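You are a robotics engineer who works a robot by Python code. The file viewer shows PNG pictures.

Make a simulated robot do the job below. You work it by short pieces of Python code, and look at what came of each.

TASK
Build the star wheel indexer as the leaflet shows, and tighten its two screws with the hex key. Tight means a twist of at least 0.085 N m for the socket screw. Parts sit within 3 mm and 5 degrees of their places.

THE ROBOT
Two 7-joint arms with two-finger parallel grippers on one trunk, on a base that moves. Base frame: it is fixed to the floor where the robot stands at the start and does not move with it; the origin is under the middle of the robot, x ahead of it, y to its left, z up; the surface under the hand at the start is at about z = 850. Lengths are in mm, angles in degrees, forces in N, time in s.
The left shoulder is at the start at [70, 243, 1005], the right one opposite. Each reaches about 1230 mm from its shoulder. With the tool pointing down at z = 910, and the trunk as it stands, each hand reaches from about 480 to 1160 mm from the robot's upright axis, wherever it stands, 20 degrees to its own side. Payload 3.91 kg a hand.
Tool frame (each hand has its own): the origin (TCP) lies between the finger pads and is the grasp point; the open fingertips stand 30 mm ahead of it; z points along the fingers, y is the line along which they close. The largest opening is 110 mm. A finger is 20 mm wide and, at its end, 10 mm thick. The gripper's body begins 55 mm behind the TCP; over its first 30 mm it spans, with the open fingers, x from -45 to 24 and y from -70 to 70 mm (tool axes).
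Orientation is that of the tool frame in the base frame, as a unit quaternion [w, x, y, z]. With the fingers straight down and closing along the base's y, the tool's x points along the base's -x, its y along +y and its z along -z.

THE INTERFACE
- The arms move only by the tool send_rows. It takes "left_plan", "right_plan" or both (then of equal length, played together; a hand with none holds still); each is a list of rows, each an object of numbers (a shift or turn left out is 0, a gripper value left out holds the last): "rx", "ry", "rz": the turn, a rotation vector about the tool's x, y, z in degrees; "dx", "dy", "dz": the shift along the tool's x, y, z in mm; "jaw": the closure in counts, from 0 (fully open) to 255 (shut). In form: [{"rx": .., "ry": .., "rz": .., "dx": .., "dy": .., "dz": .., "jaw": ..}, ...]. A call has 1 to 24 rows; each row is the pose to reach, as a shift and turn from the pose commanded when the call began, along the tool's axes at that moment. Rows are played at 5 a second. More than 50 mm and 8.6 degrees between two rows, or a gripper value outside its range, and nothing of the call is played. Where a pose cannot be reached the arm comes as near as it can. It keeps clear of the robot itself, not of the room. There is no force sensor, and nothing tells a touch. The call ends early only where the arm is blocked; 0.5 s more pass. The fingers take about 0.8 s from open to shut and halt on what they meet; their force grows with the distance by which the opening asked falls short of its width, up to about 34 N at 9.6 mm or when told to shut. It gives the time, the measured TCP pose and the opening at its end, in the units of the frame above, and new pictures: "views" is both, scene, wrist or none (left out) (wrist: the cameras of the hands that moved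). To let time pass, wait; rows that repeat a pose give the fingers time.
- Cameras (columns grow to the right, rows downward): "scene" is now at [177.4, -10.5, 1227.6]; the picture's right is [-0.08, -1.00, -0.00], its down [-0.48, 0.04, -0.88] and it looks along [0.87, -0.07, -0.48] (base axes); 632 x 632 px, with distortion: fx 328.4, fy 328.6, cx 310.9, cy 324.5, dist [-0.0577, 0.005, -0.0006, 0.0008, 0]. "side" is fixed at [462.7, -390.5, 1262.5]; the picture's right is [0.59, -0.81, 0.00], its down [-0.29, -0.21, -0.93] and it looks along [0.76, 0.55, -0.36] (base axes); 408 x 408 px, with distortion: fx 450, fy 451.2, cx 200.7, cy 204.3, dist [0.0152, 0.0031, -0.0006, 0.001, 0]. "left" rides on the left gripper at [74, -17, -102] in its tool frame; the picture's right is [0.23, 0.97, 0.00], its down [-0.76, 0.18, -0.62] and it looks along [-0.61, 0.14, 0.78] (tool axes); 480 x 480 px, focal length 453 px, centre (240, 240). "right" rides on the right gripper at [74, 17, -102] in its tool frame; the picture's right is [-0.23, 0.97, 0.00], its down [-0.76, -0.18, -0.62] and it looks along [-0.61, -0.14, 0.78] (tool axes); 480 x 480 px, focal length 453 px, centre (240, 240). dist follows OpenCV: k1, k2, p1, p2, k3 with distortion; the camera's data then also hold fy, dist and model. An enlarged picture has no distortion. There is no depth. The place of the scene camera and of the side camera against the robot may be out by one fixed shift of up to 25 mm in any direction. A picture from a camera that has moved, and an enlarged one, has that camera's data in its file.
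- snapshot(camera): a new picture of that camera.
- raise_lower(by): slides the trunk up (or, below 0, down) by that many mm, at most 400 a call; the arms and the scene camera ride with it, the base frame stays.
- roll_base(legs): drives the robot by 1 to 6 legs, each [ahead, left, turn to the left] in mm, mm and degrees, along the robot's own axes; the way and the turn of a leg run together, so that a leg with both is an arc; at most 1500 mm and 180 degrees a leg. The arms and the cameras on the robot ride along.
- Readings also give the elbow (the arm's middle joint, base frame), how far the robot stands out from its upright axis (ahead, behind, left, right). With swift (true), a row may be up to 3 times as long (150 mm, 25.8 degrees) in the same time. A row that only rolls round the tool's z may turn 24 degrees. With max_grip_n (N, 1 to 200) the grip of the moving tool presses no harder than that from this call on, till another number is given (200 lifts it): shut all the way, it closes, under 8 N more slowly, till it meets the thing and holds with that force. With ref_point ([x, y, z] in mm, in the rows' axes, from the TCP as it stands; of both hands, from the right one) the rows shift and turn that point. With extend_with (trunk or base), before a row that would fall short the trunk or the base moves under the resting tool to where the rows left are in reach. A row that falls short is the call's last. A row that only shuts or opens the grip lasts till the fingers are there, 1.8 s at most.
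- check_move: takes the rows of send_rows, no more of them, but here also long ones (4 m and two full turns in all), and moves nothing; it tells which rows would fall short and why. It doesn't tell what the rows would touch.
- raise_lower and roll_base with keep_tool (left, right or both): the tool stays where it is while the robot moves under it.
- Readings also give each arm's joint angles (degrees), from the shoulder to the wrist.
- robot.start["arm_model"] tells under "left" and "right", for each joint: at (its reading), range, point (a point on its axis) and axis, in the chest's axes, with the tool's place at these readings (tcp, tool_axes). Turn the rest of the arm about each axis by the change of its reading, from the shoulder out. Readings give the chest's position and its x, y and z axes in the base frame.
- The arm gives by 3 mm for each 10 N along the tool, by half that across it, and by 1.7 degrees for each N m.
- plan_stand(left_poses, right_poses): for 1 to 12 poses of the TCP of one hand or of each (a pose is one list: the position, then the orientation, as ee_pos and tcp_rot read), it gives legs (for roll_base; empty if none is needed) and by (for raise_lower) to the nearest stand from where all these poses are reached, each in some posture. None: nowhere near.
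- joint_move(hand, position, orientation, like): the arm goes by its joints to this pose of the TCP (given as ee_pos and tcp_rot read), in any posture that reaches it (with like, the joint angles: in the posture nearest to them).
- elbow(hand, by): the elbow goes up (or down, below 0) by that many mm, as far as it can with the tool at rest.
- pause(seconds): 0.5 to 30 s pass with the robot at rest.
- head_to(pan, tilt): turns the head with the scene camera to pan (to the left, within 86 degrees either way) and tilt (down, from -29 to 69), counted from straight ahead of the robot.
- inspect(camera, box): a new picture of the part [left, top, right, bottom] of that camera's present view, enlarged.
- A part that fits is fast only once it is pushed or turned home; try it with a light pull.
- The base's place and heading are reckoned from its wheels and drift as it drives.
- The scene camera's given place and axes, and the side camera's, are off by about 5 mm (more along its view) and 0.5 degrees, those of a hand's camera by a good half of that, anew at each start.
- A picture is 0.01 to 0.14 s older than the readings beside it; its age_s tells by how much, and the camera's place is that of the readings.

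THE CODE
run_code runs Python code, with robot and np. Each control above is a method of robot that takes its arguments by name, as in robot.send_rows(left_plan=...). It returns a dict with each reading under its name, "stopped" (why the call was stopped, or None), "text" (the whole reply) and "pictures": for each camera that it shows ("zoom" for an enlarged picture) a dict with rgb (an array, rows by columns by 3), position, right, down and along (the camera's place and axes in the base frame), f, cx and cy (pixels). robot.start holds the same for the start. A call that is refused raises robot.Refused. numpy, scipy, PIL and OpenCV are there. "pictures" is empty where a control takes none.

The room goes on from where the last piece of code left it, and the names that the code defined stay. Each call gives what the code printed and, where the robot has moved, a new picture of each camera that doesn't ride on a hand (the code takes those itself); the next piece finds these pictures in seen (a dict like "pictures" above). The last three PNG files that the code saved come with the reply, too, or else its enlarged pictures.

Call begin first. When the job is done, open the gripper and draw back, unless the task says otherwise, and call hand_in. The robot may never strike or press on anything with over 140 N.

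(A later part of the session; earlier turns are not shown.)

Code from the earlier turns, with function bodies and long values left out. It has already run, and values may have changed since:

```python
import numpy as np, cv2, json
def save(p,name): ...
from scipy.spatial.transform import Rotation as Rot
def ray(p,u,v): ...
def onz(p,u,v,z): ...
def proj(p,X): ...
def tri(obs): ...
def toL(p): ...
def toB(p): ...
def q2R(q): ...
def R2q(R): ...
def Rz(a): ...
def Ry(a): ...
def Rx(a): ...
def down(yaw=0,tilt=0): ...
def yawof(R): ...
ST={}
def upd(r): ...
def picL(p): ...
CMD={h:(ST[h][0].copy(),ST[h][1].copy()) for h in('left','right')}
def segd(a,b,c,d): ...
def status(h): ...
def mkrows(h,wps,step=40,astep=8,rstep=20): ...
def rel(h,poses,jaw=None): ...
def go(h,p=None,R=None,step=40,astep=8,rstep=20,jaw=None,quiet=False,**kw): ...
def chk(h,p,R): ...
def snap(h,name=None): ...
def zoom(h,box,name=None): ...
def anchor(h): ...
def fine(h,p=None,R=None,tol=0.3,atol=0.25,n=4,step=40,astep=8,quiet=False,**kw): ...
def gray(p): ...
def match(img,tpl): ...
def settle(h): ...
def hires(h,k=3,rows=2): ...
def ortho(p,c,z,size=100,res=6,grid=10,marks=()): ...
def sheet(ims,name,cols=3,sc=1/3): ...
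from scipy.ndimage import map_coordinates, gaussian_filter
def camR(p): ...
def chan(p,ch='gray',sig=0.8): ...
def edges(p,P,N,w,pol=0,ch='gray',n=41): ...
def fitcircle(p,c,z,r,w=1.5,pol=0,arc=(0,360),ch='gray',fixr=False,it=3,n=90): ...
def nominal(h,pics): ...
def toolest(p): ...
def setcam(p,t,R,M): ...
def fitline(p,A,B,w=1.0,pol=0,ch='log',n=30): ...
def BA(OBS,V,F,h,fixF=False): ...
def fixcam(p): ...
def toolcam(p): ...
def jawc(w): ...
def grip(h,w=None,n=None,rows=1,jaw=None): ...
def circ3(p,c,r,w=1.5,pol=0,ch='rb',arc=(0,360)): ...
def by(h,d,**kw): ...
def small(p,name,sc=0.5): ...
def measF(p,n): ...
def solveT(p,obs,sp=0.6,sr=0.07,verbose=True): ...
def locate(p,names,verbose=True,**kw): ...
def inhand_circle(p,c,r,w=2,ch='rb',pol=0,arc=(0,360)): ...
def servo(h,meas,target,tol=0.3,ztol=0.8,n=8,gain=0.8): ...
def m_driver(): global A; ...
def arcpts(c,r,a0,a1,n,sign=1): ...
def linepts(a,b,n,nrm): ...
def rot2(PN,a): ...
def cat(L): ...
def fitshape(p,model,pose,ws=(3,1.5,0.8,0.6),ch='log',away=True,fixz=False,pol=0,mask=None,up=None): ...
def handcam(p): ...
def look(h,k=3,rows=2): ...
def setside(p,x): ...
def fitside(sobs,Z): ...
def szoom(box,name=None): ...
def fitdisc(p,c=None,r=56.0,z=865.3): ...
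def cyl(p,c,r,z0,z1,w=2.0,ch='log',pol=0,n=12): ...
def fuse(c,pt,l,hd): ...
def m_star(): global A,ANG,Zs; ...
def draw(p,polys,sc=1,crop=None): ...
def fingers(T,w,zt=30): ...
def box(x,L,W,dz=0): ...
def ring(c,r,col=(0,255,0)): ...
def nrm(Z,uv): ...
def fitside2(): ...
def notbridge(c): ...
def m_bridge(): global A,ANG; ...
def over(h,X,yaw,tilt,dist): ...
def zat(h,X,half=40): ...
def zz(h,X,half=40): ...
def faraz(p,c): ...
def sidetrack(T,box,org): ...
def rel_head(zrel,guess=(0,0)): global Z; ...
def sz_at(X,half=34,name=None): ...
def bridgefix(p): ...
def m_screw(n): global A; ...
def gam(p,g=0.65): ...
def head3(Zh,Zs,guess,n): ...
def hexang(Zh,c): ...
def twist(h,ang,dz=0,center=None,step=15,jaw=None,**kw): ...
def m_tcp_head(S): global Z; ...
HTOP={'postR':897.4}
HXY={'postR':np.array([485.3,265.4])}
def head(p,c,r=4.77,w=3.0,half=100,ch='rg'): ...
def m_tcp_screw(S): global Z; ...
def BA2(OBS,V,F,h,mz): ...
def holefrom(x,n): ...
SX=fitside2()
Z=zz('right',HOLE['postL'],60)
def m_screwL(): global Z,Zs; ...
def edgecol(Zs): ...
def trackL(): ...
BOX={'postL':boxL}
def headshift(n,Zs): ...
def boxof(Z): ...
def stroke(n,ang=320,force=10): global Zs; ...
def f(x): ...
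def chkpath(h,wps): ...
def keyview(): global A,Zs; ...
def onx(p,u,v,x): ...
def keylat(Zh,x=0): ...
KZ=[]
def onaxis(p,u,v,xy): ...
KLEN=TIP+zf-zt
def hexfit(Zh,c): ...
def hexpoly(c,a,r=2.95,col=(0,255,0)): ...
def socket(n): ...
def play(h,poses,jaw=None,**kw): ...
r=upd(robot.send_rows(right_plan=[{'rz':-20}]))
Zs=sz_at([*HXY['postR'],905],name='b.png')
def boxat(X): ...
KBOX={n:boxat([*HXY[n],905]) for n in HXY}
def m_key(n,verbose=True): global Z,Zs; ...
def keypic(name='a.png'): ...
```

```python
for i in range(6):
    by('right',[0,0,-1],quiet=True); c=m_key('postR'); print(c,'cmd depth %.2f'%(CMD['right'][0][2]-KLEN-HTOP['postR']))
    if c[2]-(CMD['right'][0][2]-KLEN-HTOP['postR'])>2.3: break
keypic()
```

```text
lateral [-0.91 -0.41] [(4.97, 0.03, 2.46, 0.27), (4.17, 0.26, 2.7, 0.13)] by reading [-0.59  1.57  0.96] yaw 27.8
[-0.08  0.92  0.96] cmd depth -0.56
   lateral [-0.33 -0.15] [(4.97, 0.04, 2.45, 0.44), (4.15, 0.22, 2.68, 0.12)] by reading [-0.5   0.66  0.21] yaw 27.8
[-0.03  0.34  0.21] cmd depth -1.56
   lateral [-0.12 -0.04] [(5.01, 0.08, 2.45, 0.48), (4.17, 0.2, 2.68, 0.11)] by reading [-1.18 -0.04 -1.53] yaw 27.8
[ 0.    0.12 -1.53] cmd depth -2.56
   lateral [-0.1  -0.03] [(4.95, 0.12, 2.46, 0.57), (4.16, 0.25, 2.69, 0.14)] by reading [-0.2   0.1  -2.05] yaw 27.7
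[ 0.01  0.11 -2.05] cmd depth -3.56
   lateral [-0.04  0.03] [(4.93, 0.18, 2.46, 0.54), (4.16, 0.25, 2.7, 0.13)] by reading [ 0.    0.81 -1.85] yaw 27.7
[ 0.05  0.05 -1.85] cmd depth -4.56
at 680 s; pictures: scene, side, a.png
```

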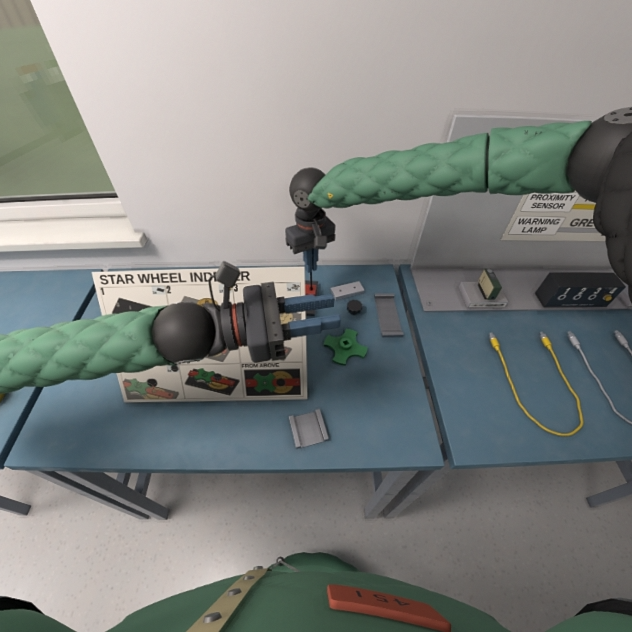

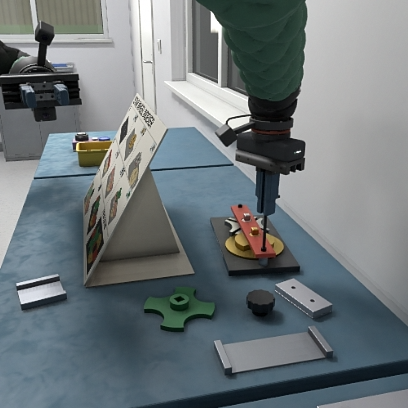

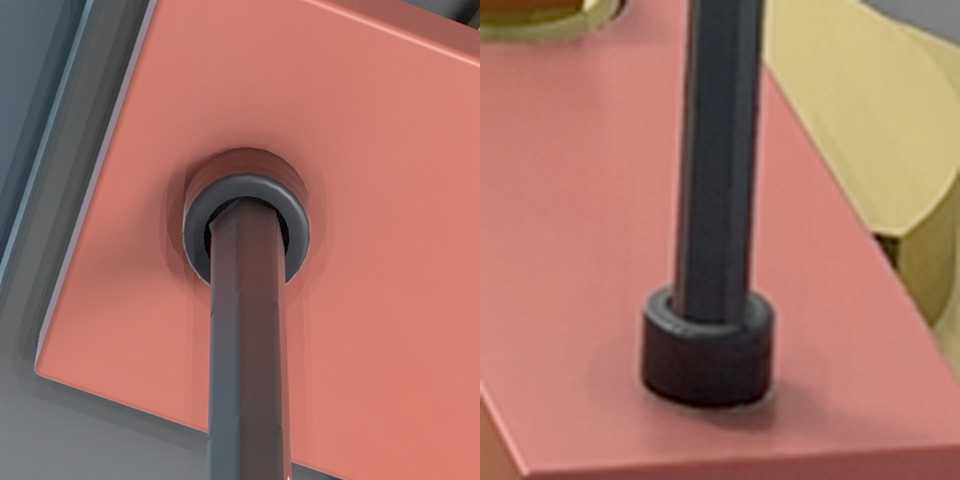

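```python
grip('right',0,n=25,rows=2)
GB=[200,120,280,200]
def gapimg():
    settle('right'); return zoom('right',GB)
G0=gapimg(); save(gam(G0,0.55),'b.png')
def gradim(p):
    g=np.log(cv2.GaussianBlur(gray(p),(0,0),1.2)+8); return np.hypot(cv2.Sobel(g,cv2.CV_32F,1,0),cv2.Sobel(g,cv2.CV_32F,0,1))
twist('right',-3,step=3); twist('right',6,step=3); twist('right',-3,step=3); print(m_key('postR'))
twist('right',40,step=8); G1=gapimg(); status('right'); print(m_key('postR')); keypic(); sheet([gam(G0,0.55),gam(G1,0.55)],'b.png',2,1)
```

```text
right width 4.3 
   lateral [-0.04  0.02] [(4.94, 0.12, 2.5, 0.07), (4.18, 0.19, 2.72, 0.1)] by reading [ 0.73  1.46 -2.83] yaw 27.9
[ 0.04  0.05 -2.83]
right p [485.57 265.5  993.1 ] yaw -11.6 z [ 0.01 -0.01 -1.  ] | meas-cmd [ 1.78 -0.58  1.63] [-0.33 -0.56  0.17] | w 4.3 J [93.7, 21.2, -113.3, 88.1, -86.6, 68.0, -103.2] elb [ 242. -140. 1372.] clr 187 t 685.2 
   lateral [-0.07 -0.01] [(4.96, 0.03, 2.46, 0.12), (4.15, 0.24, 2.71, 0.13)] by reading [ 1.12  0.6  -2.8 ] yaw -11.7
[ 0.02  0.07 -2.8 ]
at 686 s; pictures: scene, side, a.png, b.png
```

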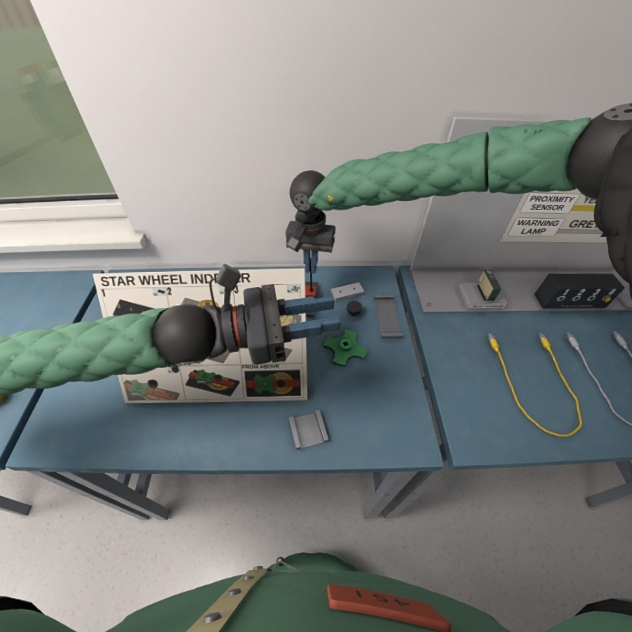

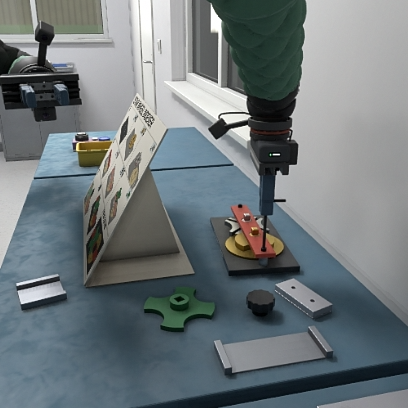

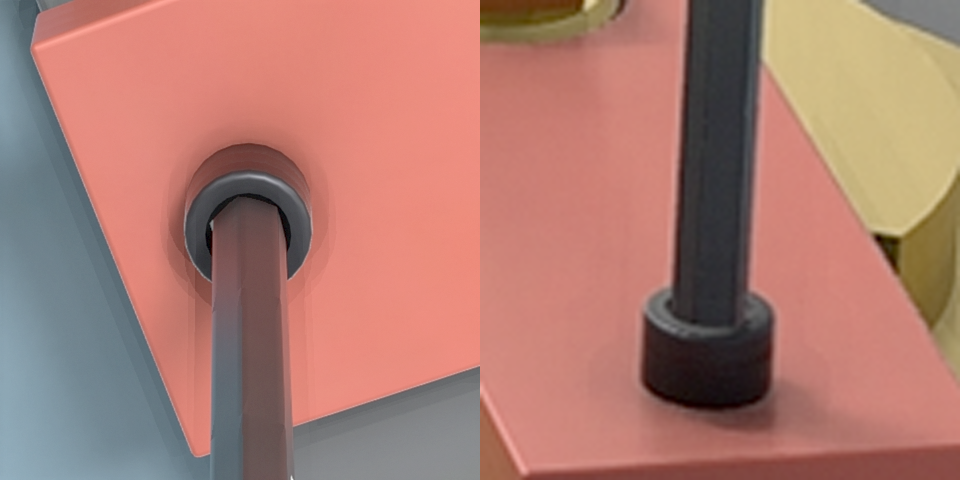

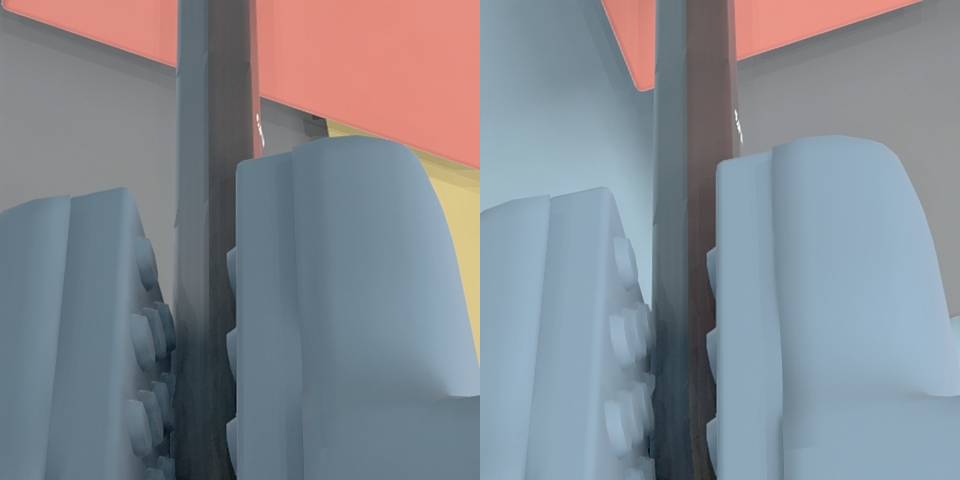

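```python
def gapmm(G):
    a=G['rgb'].astype(np.float32)[175:240]; b=(a[...,2]/(a.sum(2)+20)*300+20*np.log(a.mean(2)+8)).mean(0); d=np.gradient(gaussian_filter(b,1.0)); i=225+d[225:300].argmax()
    return 2*(i+0.5*(d[i-1]-d[i+1])/(d[i-1]-2*d[i]+d[i+1]))/17.5
g0=gapmm(G0); print(g0,gapmm(G1))
HZ0={'postR':Zs}; 
def headdown(n,Zs):
    T=gray(HZ0[n])[240:266,180:224] if n=='postR' else gray(HZ0[n])[222:246,185:223]
    o=(180,240) if n=='postR' else (185,222); x,y,s=match(gray(Zs)[o[1]-8:o[1]+36,o[0]-8:o[0]+52],T); return round(float(x-8),2),round(float(y-8),2)
def tighten(n,total,steps):
    global G1,Zs
    for d in steps:
        if ST['r']['right_joint angles'][6]+d>166: print('wrist limit'); break
        twist('right',d,step=5); total+=d; G1=gapimg(); g=gapmm(G1)-g0; Zs=szoom(KBOX[n])
        print('turned',total,'gap %.2f'%g,'w',ST['r']['right_width'],'yaw lag %.2f'%((yawof(ST['right'][1])-yawof(CMD['right'][1])+180)%360-180),'head px',headdown(n,Zs),'J7',ST['r']['right_joint angles'][6])
        if g>0.3: break
    return total
tot=tighten('postR',40,[20]*4+[10]*20)
Z=zz('right',np.r_[HXY['postR'],HTOP['postR']+3],40); keypic(); sheet([gam(G0,0.55),gam(G1,0.55)],'b.png',2,1)
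```

```text
26.85963479855231 26.86154813340732
turned 60 gap 0.01 w 4.3 yaw lag -0.28 head px (-0.05, 0.13) J7 -82.7
turned 80 gap 0.00 w 4.3 yaw lag -0.19 head px (-0.06, 0.22) J7 -63.3
turned 100 gap -0.01 w 4.3 yaw lag -0.11 head px (-0.08, 0.36) J7 -43.5
turned 120 gap -0.03 w 4.3 yaw lag -0.29 head px (0.05, 0.58) J7 -23.4
turned 130 gap -0.03 w 4.3 yaw lag -0.12 head px (0.03, 0.63) J7 -13.6
turned 140 gap -0.03 w 4.3 yaw lag -0.10 head px (0.02, 0.68) J7 -3.6
turned 150 gap -0.03 w 4.3 yaw lag -0.02 head px (0.02, 0.74) J7 6.4
turned 160 gap -0.03 w 4.3 yaw lag -0.16 head px (-0.01, 0.8) J7 16.4
turned 170 gap -0.01 w 4.3 yaw lag -0.25 head px (-0.03, 0.84) J7 27.0
turned 180 gap -0.01 w 4.3 yaw lag -0.14 head px (-0.04, 0.93) J7 36.6
turned 190 gap 0.00 w 4.3 yaw lag -0.13 head px (-0.05, 0.99) J7 46.1
turned 200 gap 0.02 w 4.3 yaw lag -0.16 head px (-0.07, 1.04) J7 56.2
turned 210 gap 0.01 w 4.3 yaw lag 0.02 head px (-0.07, 1.1) J7 66.0
turned 220 gap 0.03 w 4.3 yaw lag -0.19 head px (-0.09, 1.14) J7 76.3
turned 230 gap 0.03 w 4.3 yaw lag -0.20 head px (-0.11, 1.19) J7 85.9
turned 240 gap 0.02 w 4.3 yaw lag 0.23 head px (-0.11, 1.22) J7 95.3
turned 250 gap 0.02 w 4.3 yaw lag -0.21 head px (-0.12, 1.25) J7 105.6
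turned 260 gap 0.03 w 4.3 yaw lag 0.14 head px (-0.12, 1.28) J7 115.3
turned 270 gap 0.02 w 4.3 yaw lag -0.10 head px (-0.11, 1.31) J7 125.4
turned 280 gap 0.04 w 4.3 yaw lag 0.04 head px (-0.12, 1.29) J7 135.3
turned 290 gap 0.03 w 4.3 yaw lag -0.24 head px (-0.12, 1.32) J7 145.0
turned 300 gap 0.04 w 4.3 yaw lag -0.18 head px (-0.11, 1.33) J7 155.1
turned 310 gap 0.06 w 4.4 yaw lag 0.02 head px (-0.14, 1.37) J7 164.9
wrist limit
at 716 s; pictures: scene, side, a.png, b.png
```

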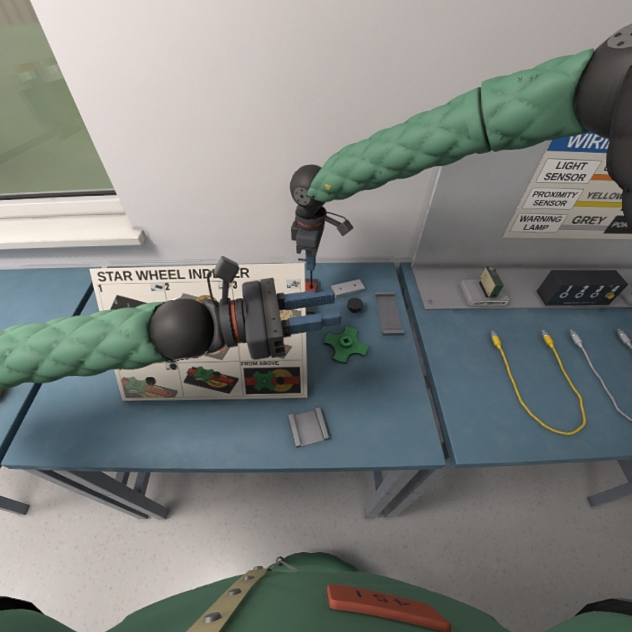

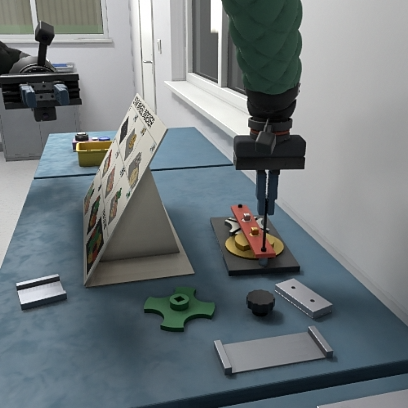

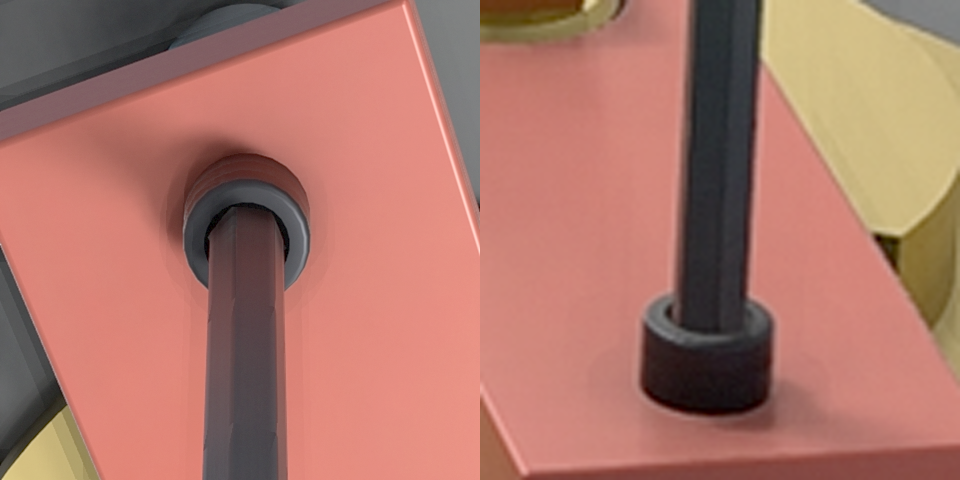

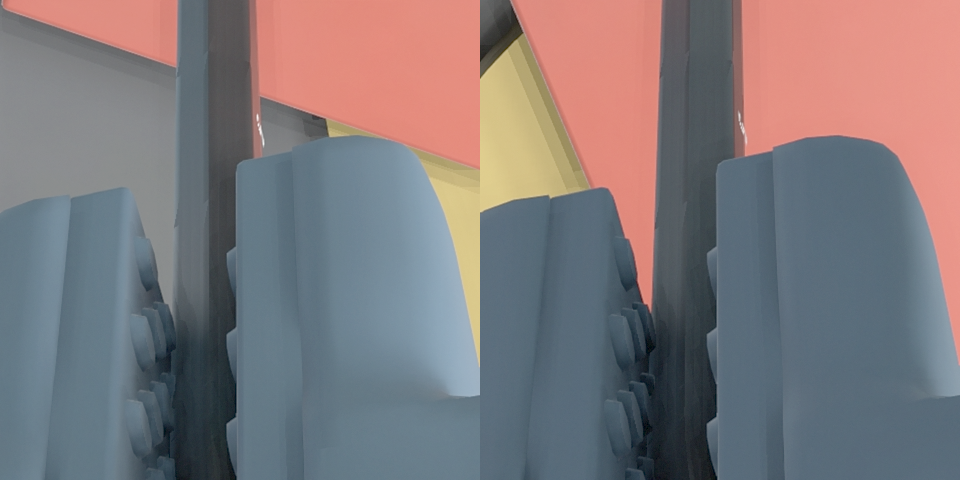

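```python
def keyout(n,back=1.5):
    twist('right',-back,step=2); by('right',[0,0,3],step=1.5,quiet=True); by('right',[0,0,5],step=2.5,quiet=True); by('right',[0,0,16],step=8,quiet=True)
keyout('postR'); twist('right',-298.5,step=20); status('right')
HTOP['postR']-=0.8
HA=socket('postR')
```

```text
right p [ 484.91  265.05 1017.  ] yaw 17.6 z [-0. -0. -1.] | meas-cmd [ 1.11 -1.04  1.53] [-0.16  0.04 -0.6 ] | w 4.3 J [94.0, 22.3, -110.1, 88.9, -86.2, 71.3, -132.9] elb [ 237. -149. 1373.] clr 198 t 722.2 
head [486.09 264.02 894.24] 0.064 hex (28.0, 90.30633544921875) (np.float64(28.869077789723832), np.float64(19.964157249380342))
at 723 s; pictures: scene, side, a.png
```

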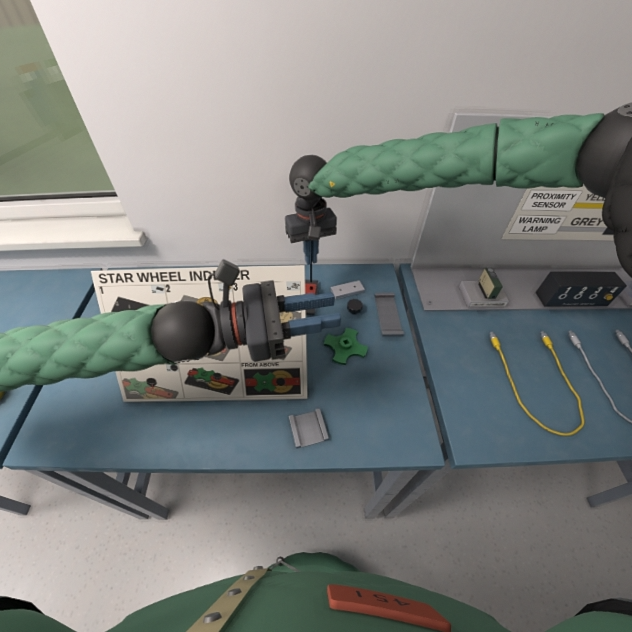

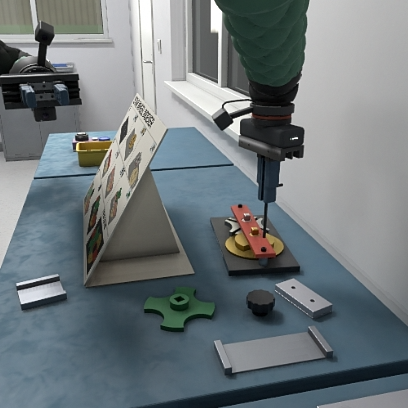

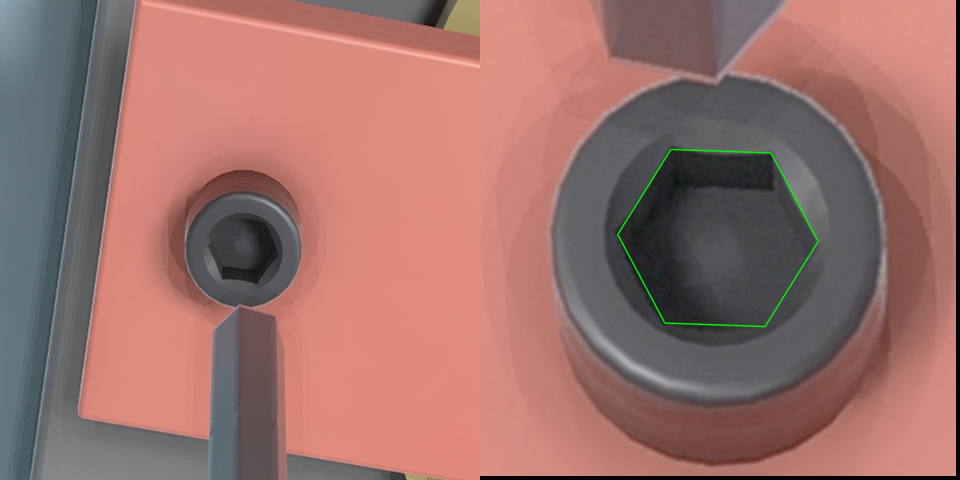

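```python
def keyin(n,ha,lo=-25):
    y=(ha-lo)%60+lo; go('right',None,down(y+0.2,0),quiet=True); print('yaw',y)
    servo('right',lambda:m_key(n,False),[0,0,6],tol=0.8,ztol=1.5,n=3)
    servo('right',lambda:m_key(n,False),[0,0,2.0],tol=0.4,ztol=1.0,n=8)
    for i in range(7):
        by('right',[0,0,-1],quiet=True); c=m_key(n,False); cd=CMD['right'][0][2]-KLEN-HTOP[n]; print(c,'cmd depth %.2f'%cd)
        if c[2]-cd>2.3 and i>1: break
    twist('right',-3,step=3); twist('right',6,step=3); twist('right',-3,step=3); c=m_key(n); print('depth',c)
    return c
KS={}; KS['postR']=[szoom(KBOX['postR'])]
c=keyin('postR',HA); keypic()
if c[2]<-1.8:
    tot=tighten('postR',0,[10]*29)
    Z=zz('right',np.r_[HXY['postR'],HTOP['postR']+3],40); keypic(); sheet([gam(G0,0.55),gam(G1,0.55)],'b.png',2,1)
```

```text
yaw 28.0
0 at [-0.31 -0.33 20.  ] err [  0.31   0.33 -14.  ] cmd [ 483.8   266.09 1015.47]
1 at [0.4  0.28 6.3 ] err [-0.4  -0.28 -0.3 ] cmd [ 484.1   266.42 1001.47]
0 at [0.43 0.28 6.4 ] err [-0.43 -0.28 -4.4 ] cmd [ 484.1   266.42 1001.47]
1 at [-0.47  0.28  2.32] err [ 0.47 -0.28 -0.32] cmd [483.67 266.14 997.07]
2 at [0.71 0.22 1.73] err [-0.71 -0.22  0.27] cmd [484.05 265.91 997.07]
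3 at [-0.48  0.22  2.38] err [ 0.48 -0.22 -0.38] cmd [483.48 265.74 997.07]
4 at [-0.5   0.22  2.33] err [ 0.5  -0.22 -0.33] cmd [483.86 265.57 997.07]
5 at [-0.15 -0.75  2.34] err [ 0.15  0.75 -0.34] cmd [484.26 265.39 997.07]
6 at [0.09 0.17 2.12] err [-0.09 -0.17 -0.12] cmd [484.38 265.99 997.07]
[0.42 0.15 0.97] cmd depth 0.84
[-0.31  0.24  1.43] cmd depth -0.16
[ 0.03 -0.07 -1.04] cmd depth -1.16
[ 0.06 -0.14 -1.86] cmd depth -2.16
[ 0.05 -0.17 -3.21] cmd depth -3.16
[ 0.09 -0.17 -3.19] cmd depth -4.16
[ 0.08 -0.17 -3.2 ] cmd depth -5.16
   lateral [0.17 0.19] [(4.96, 0.03, 2.51, 0.06), (4.14, 0.23, 2.72, 0.13)] by reading [ 1.17  0.96 -3.21] yaw 28.0
depth [ 0.14 -0.14 -3.21]
turned 10 gap 0.03 w 4.3 yaw lag 0.23 head px (-0.14, 1.36) J7 -133.5
turned 20 gap 0.07 w 4.4 yaw lag -0.06 head px (-0.1, 1.37) J7 -122.9
turned 30 gap 0.14 w 4.4 yaw lag -0.03 head px (-0.12, 1.42) J7 -113.4
turned 40 gap 0.19 w 4.9 yaw lag 0.07 head px (-0.12, 1.41) J7 -103.5
turned 50 gap 0.33 w 5.0 yaw lag 0.11 head px (-0.11, 1.44) J7 -93.4
at 747 s; pictures: scene, side, a.png, b.png
```

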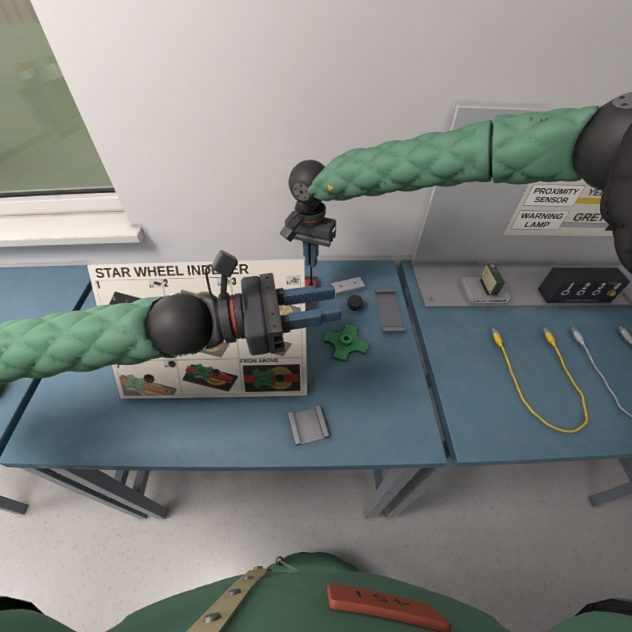

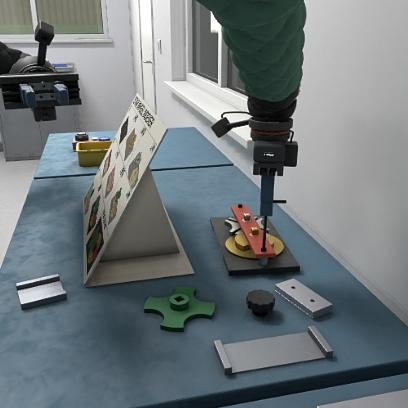

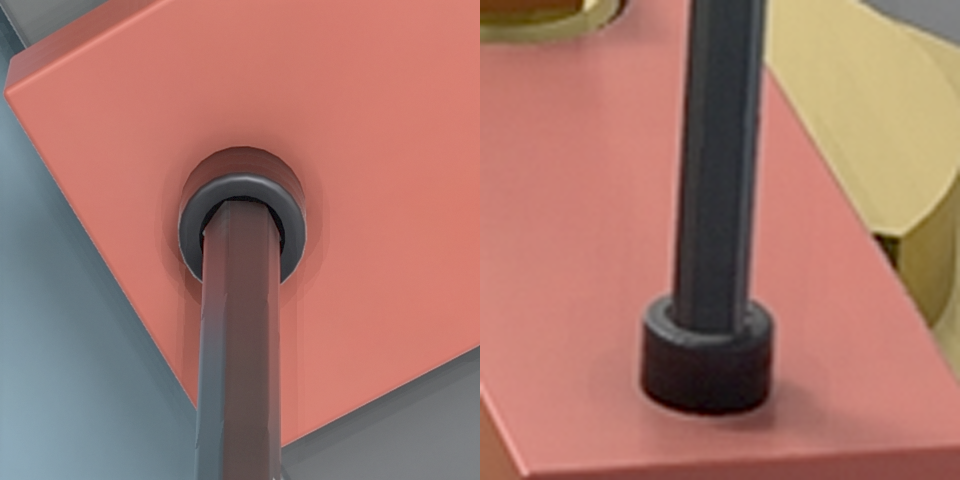

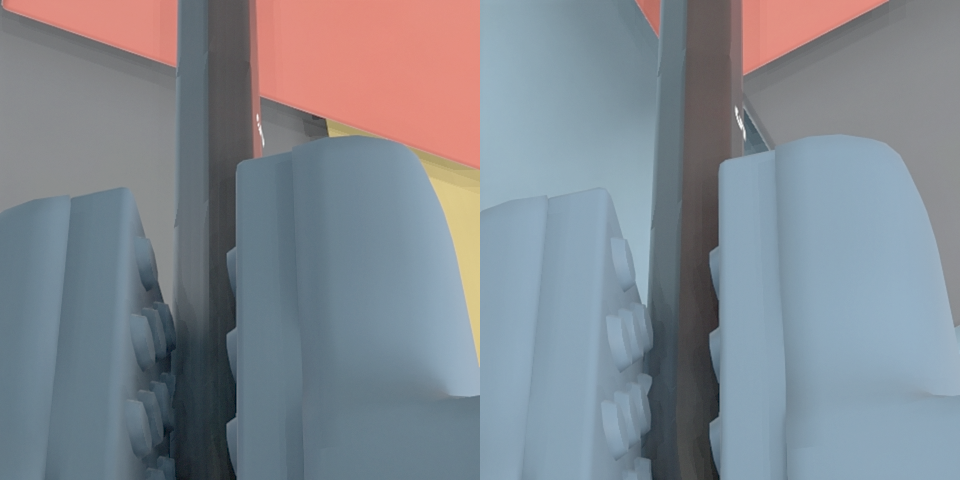

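```python
def finish(n,total,lim=0.9):
    global G1,Zs
    for i in range(12):
        if ST['r']['right_joint angles'][6]+4>167: print('wrist limit'); break
        twist('right',4,step=2); total+=4; G1=gapimg(); g=gapmm(G1)-g0; Zs=szoom(KBOX[n])
        print('turned',total,'gap %.2f'%g,'w',ST['r']['right_width'],'yaw lag %.2f'%((yawof(ST['right'][1])-yawof(CMD['right'][1])+180)%360-180),'head px',headdown(n,Zs))
        if g>lim: break
    return total
tot=finish('postR',tot)
Z=zz('right',np.r_[HXY['postR'],HTOP['postR']+3],40); sheet([gam(G0,0.55),gam(G1,0.55),gam(Z,0.6)],'b.png',3,1)
```

```text
turned 54 gap 0.31 w 5.0 yaw lag 0.05 head px (-0.12, 1.44)
turned 58 gap 0.46 w 5.1 yaw lag 0.10 head px (-0.13, 1.46)
turned 62 gap 0.56 w 5.2 yaw lag 0.00 head px (-0.13, 1.44)
turned 66 gap 0.81 w 5.4 yaw lag 0.17 head px (-0.13, 1.49)
turned 70 gap 1.25 w 5.9 yaw lag -0.05 head px (-0.12, 1.44)
at 754 s; pictures: scene, side, b.png
```

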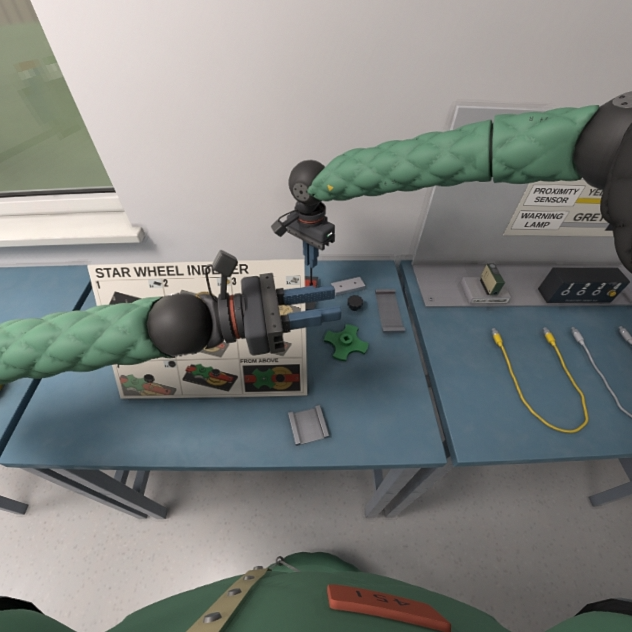

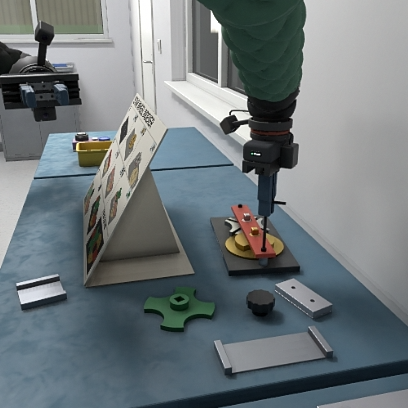

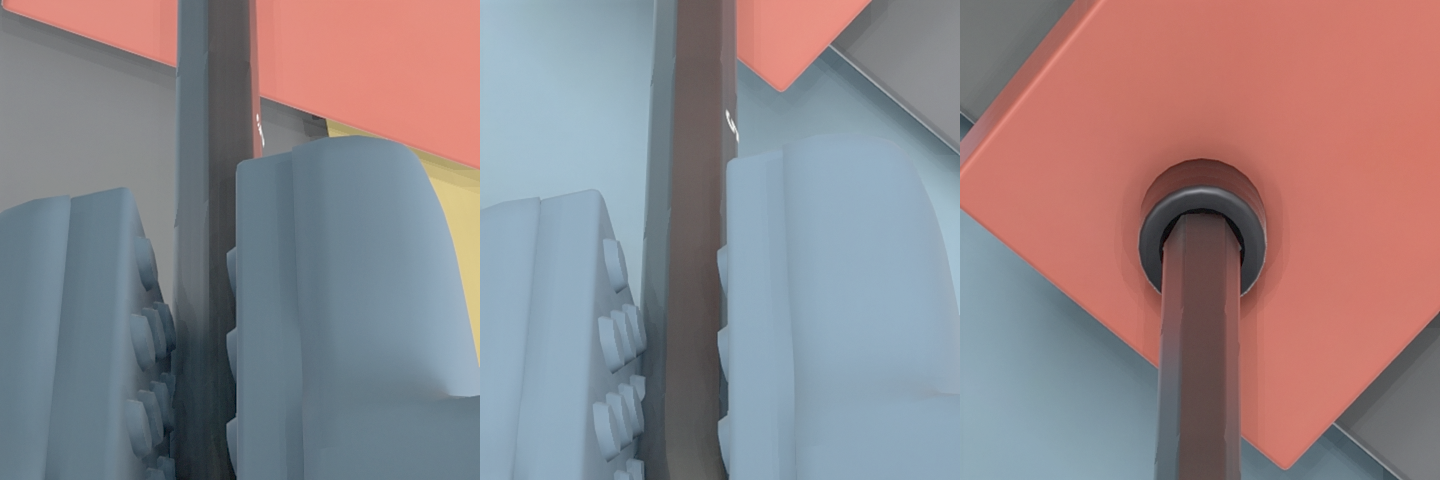

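```python
grip('right',0,n=200,rows=4); G1=gapimg(); print('gap %.2f'%(gapmm(G1)-g0))
tot=finish('postR',tot,lim=1.0); G2=G1
for i in range(8):
    twist('right',-3,step=1.5); G1=gapimg(); g=gapmm(G1)-g0; print('back',3*(i+1),'gap %.2f'%g,'yaw lag %.2f'%((yawof(ST['right'][1])-yawof(CMD['right'][1])+180)%360-180))
    if g<0.0: break
sheet([gam(G0,0.55),gam(G2,0.55),gam(G1,0.55)],'b.png',3,1)
```

```text
right width 4.6 
gap 0.29
turned 74 gap 0.24 w 4.9 yaw lag 0.05 head px (-0.0, 1.5)
turned 78 gap 0.22 w 4.9 yaw lag 0.41 head px (0.02, 1.51)
turned 82 gap 0.20 w 4.9 yaw lag 0.19 head px (0.04, 1.52)
turned 86 gap 0.16 w 4.9 yaw lag 0.54 head px (0.02, 1.51)
turned 90 gap 0.16 w 4.9 yaw lag 0.39 head px (-0.13, 1.48)
turned 94 gap 0.19 w 4.9 yaw lag 0.31 head px (0.03, 1.51)
turned 98 gap 0.21 w 4.9 yaw lag 0.27 head px (0.03, 1.51)
turned 102 gap 0.23 w 4.9 yaw lag 0.23 head px (0.02, 1.53)
turned 106 gap 0.33 w 5.0 yaw lag 0.38 head px (0.02, 1.5)
turned 110 gap 0.84 w 5.4 yaw lag 0.43 head px (0.01, 1.52)
turned 114 gap 0.49 w 5.6 yaw lag 0.63 head px (0.02, 1.51)
turned 118 gap 0.04 w 6.2 yaw lag 0.48 head px (0.01, 1.54)
back 3 gap 1.02 yaw lag -0.01
back 6 gap 0.45 yaw lag 0.07
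back 9 gap 0.00 yaw lag 0.20
back 12 gap -0.11 yaw lag -0.03
at 774 s; pictures: scene, side, b.png
```

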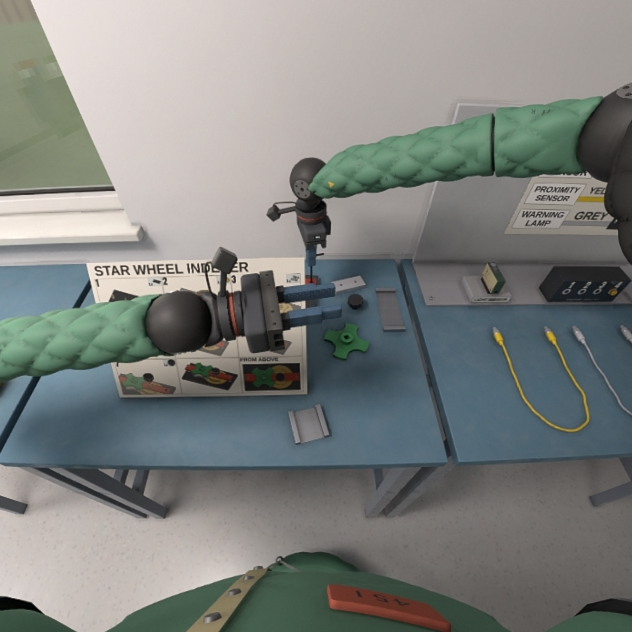

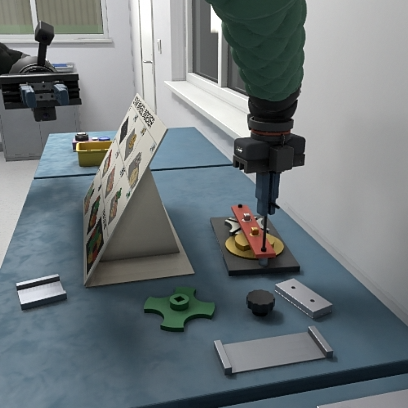

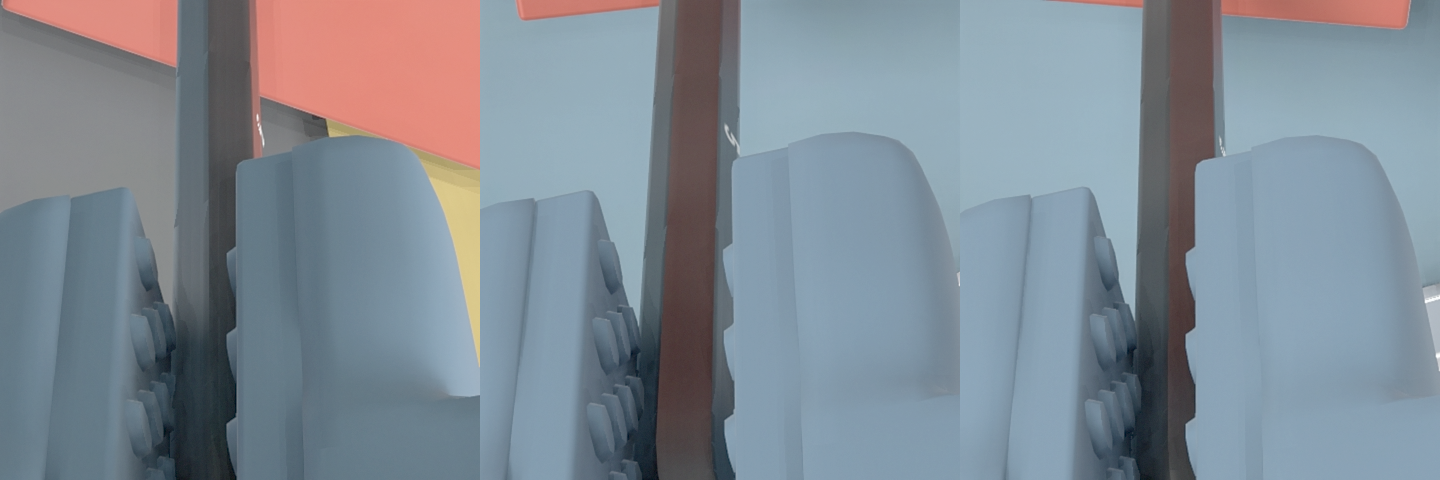

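```python
twist('right',-5,step=2); by('right',[0,0,3],step=1.5,quiet=True); by('right',[0,0,5],step=2.5,quiet=True); by('right',[0,0,16],step=8)
go('right',None,down(10,0),quiet=True)
HTOP['postR']-=0.25
HA=socket('postR'); KS['postR'].append(szoom(KBOX['postR']))
print(m_key('postR'))
sheet([cv2.resize(gam(q)[130:290,130:290],None,fx=3,fy=3,interpolation=cv2.INTER_CUBIC) for q in KS['postR']],'b.png',2,1)
```

```text
right p [ 484.8   265.62 1016.1 ] yaw -73.0 z [ 0. -0. -1.] | meas-cmd [ 0.42 -0.37  2.03] [-0.06 -0.22 -0.2 ] | w 4.3 J [97.9, 21.6, -113.7, 89.5, -82.7, 69.1, -42.4] elb [ 241. -143. 1384.] clr 198 t 777.0 
head [485.28 263.86 893.99] 0.049 hex (54.5, 94.699462890625) (np.float64(53.680003260943934), np.float64(21.280566487597767))
   lateral [-0.5   2.78] [(4.97, 0.03, 2.43, 0.13), (4.13, 0.23, 2.68, 0.54)] by reading [ 1.57  0.24 19.82] yaw 9.8
[ 3.09  0.26 19.82]
at 780 s; pictures: scene, side, a.png, b.png
```

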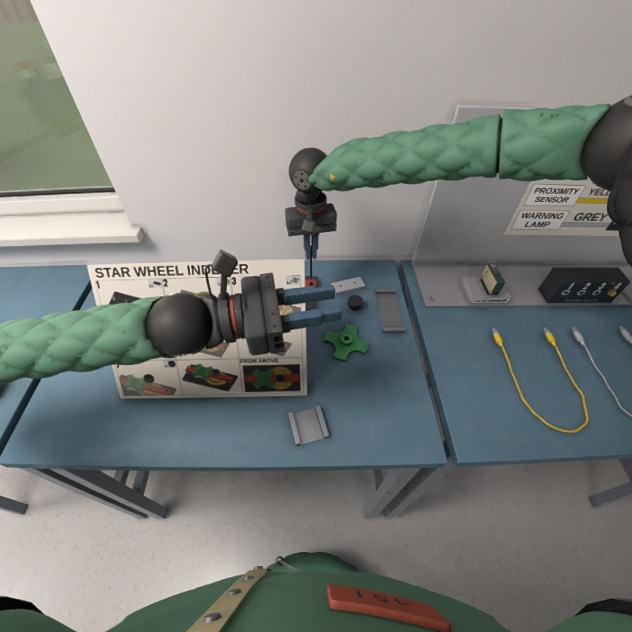

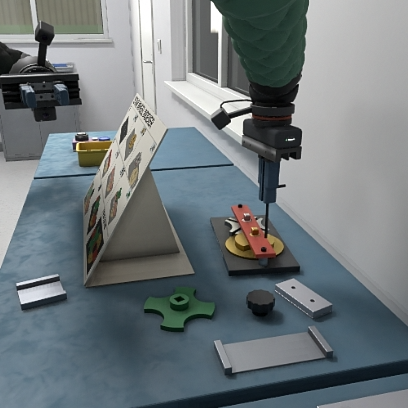

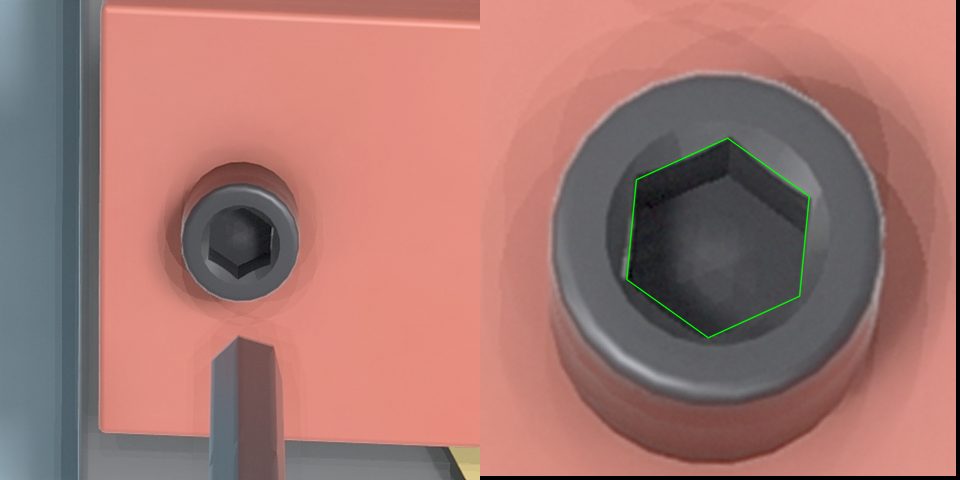

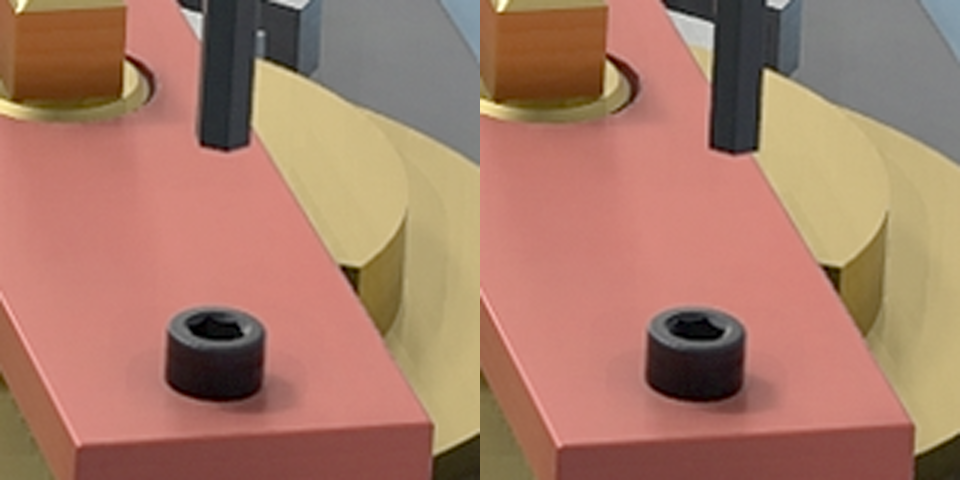

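```python
go('right',[440,100,1100],quiet=True); go('right',[300,-60,1230],down(-13.4,0),quiet=True)
KZ2=[]
for y in(-13.4,-103.4):
    go('right',None,down(y,0),quiet=True); settle('right'); Zq=sz_at([300,-60,1165],half=62); Zq['tool']=ST['right']; KZ2.append(Zq)
sheet([gam(q)[:,130:290] for q in (KZ[0],KZ2[0],KZ[1],KZ2[1])],'a.png',4,2)
go('right',None,down(-13.4,0))
```

```text
right p [ 298.79  -59.43 1231.  ] yaw -13.4 z [ 0.  0. -1.] | meas-cmd [-1.21  0.57  1.  ] [ 0.17 -0.19  0.03] | w 4.3 J [115.5, 64.1, -109.2, 121.3, -79.2, 87.3, -112.1] elb [ -33. -447. 1438.] clr 456 t 789.2
at 789 s; pictures: scene, side, a.png
```

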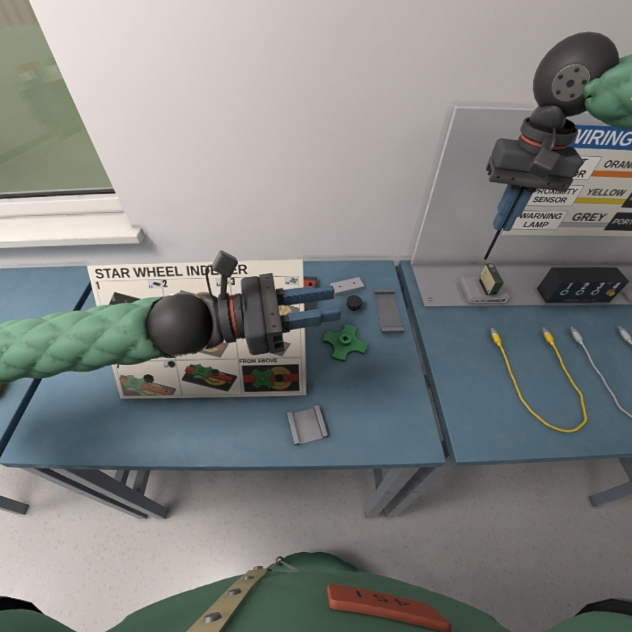

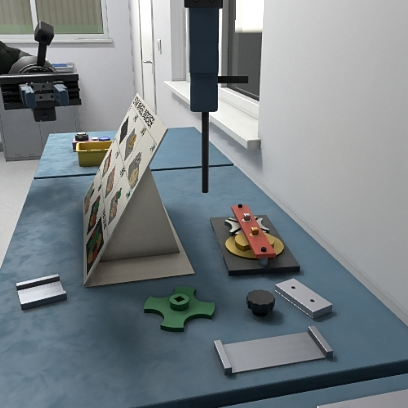

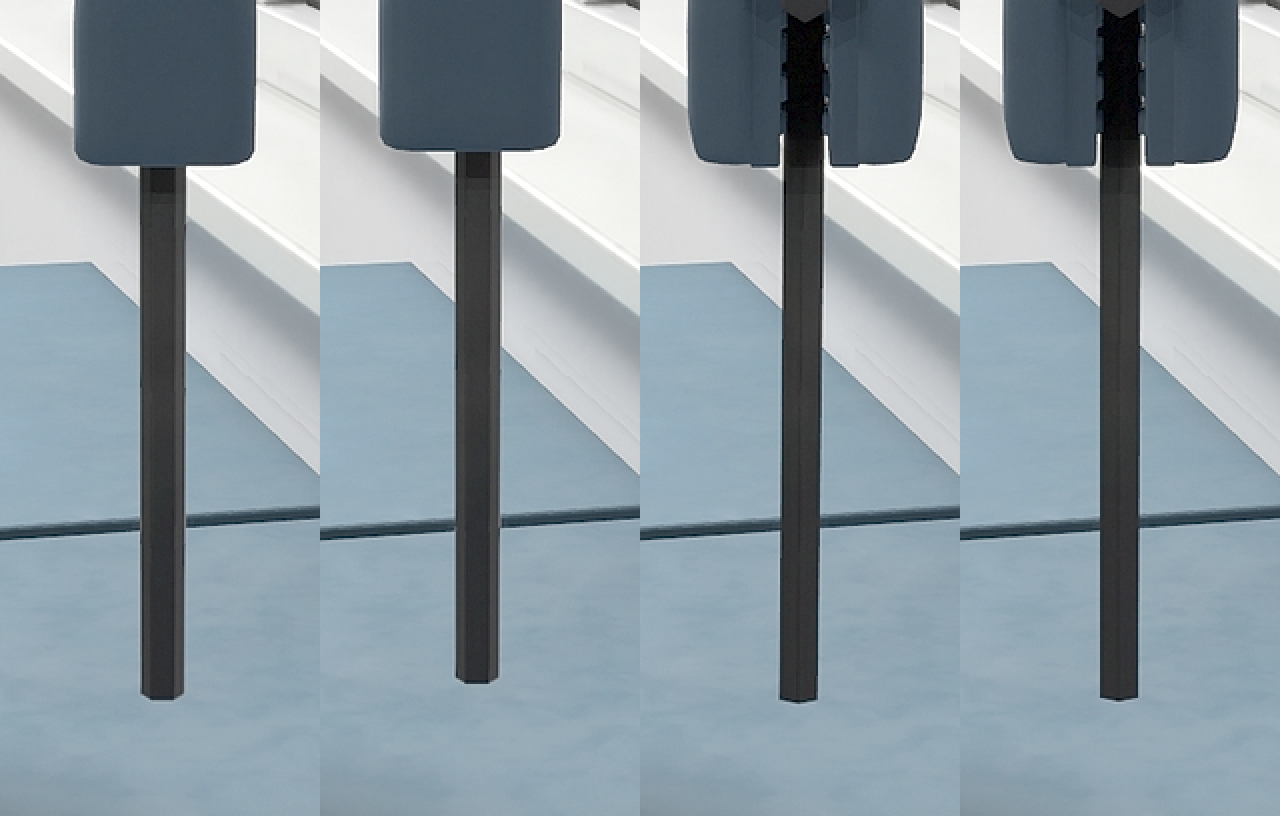

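```python
KOFF=np.array([-1.0,-0.2,0]); KLEN=100.8
_twist=twist
def twist(h,ang,dz=0,center=None,step=15,**kw):
    if KOFF is not None and center is None:
        center=CMD[h][0]+CMD[h][1]@KOFF; step=min(step,8)
    return _twist(h,ang,dz,center,step,**kw)
def m_key(n,verbose=True):
    global Z,Zs
    S=np.r_[HXY[n],HTOP[n]]; settle('right'); Z=zz('right',S+[0,0,3],40); Zs=szoom(KBOX[n]); t,R=Z['T']; k=t+R@(KOFF+[0,0,KLEN])
    zk=max(k[2],S[2]); rows=[];rhs=[];info=[]
    for p,z0,z1 in((Z,zk+9,zk+22),(Zs,zk+5,zk+13)):
        h=cyl(p,S,4.8,S[2]-3.5,S[2]-0.8,2.0,ch='rg' if (p is Z or n=='postR') else 'log',pol=+1); h=cyl(p,h[0],4.8,S[2]-3.5,S[2]-0.8,0.8,ch='rg' if (p is Z or n=='postR') else 'log',pol=+1)
        g=k[:2]+(h[0]-S[:2]); s=cyl(p,g,2.65,z0,z1,2.0,ch='log',pol=+1); s=cyl(p,s[0],2.65,z0,z1,0.8,ch='log',pol=+1)
        rows.append(h[1]); rhs.append((s[0]-h[0])@h[1]); info.append((float(h[2]),h[3],float(s[2]),s[3]))
    d=np.linalg.solve(np.array(rows),np.array(rhs))
    if verbose: print('   lateral',np.array(rhs),info,'by reading',k-S,'yaw %.1f'%yawof(R))
    return np.r_[d,k[2]-S[2]]
go('right',[470,100,1100],down(10,0),quiet=True); go('right',[505,473,1070],quiet=True)
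go('right',[HXY['postL'][0]-1,HXY['postL'][1],HTOP['postL']+KLEN+21],step=15)
HA=socket('postL'); print(m_key('postL')); save(Zs,'b.png')
```

```text
right p [ 508.42  473.45 1015.  ] yaw 9.9 z [ 0. -0. -1.] | meas-cmd [ 2.78  0.09 -1.75] [-0.16 -0.2  -0.08] | w 4.3 J [92.0, 1.7, -107.4, 70.0, -82.7, 74.0, -123.4] elb [ 268.   42. 1345.] clr 177 t 796.0 
head [507.93 472.88 894.95] 0.053 hex (36.5, 97.69735717773438) (np.float64(36.51461174290547), np.float64(21.491705900299728))
   lateral [-0.23  1.9 ] [(4.86, 0.3, 2.45, 0.11), (4.76, 0.11, 2.39, 0.15)] by reading [ 2.98  0.27 19.06] yaw 10.0
[ 2.03  0.09 19.06]
at 797 s; pictures: scene, side, a.png, b.png
```

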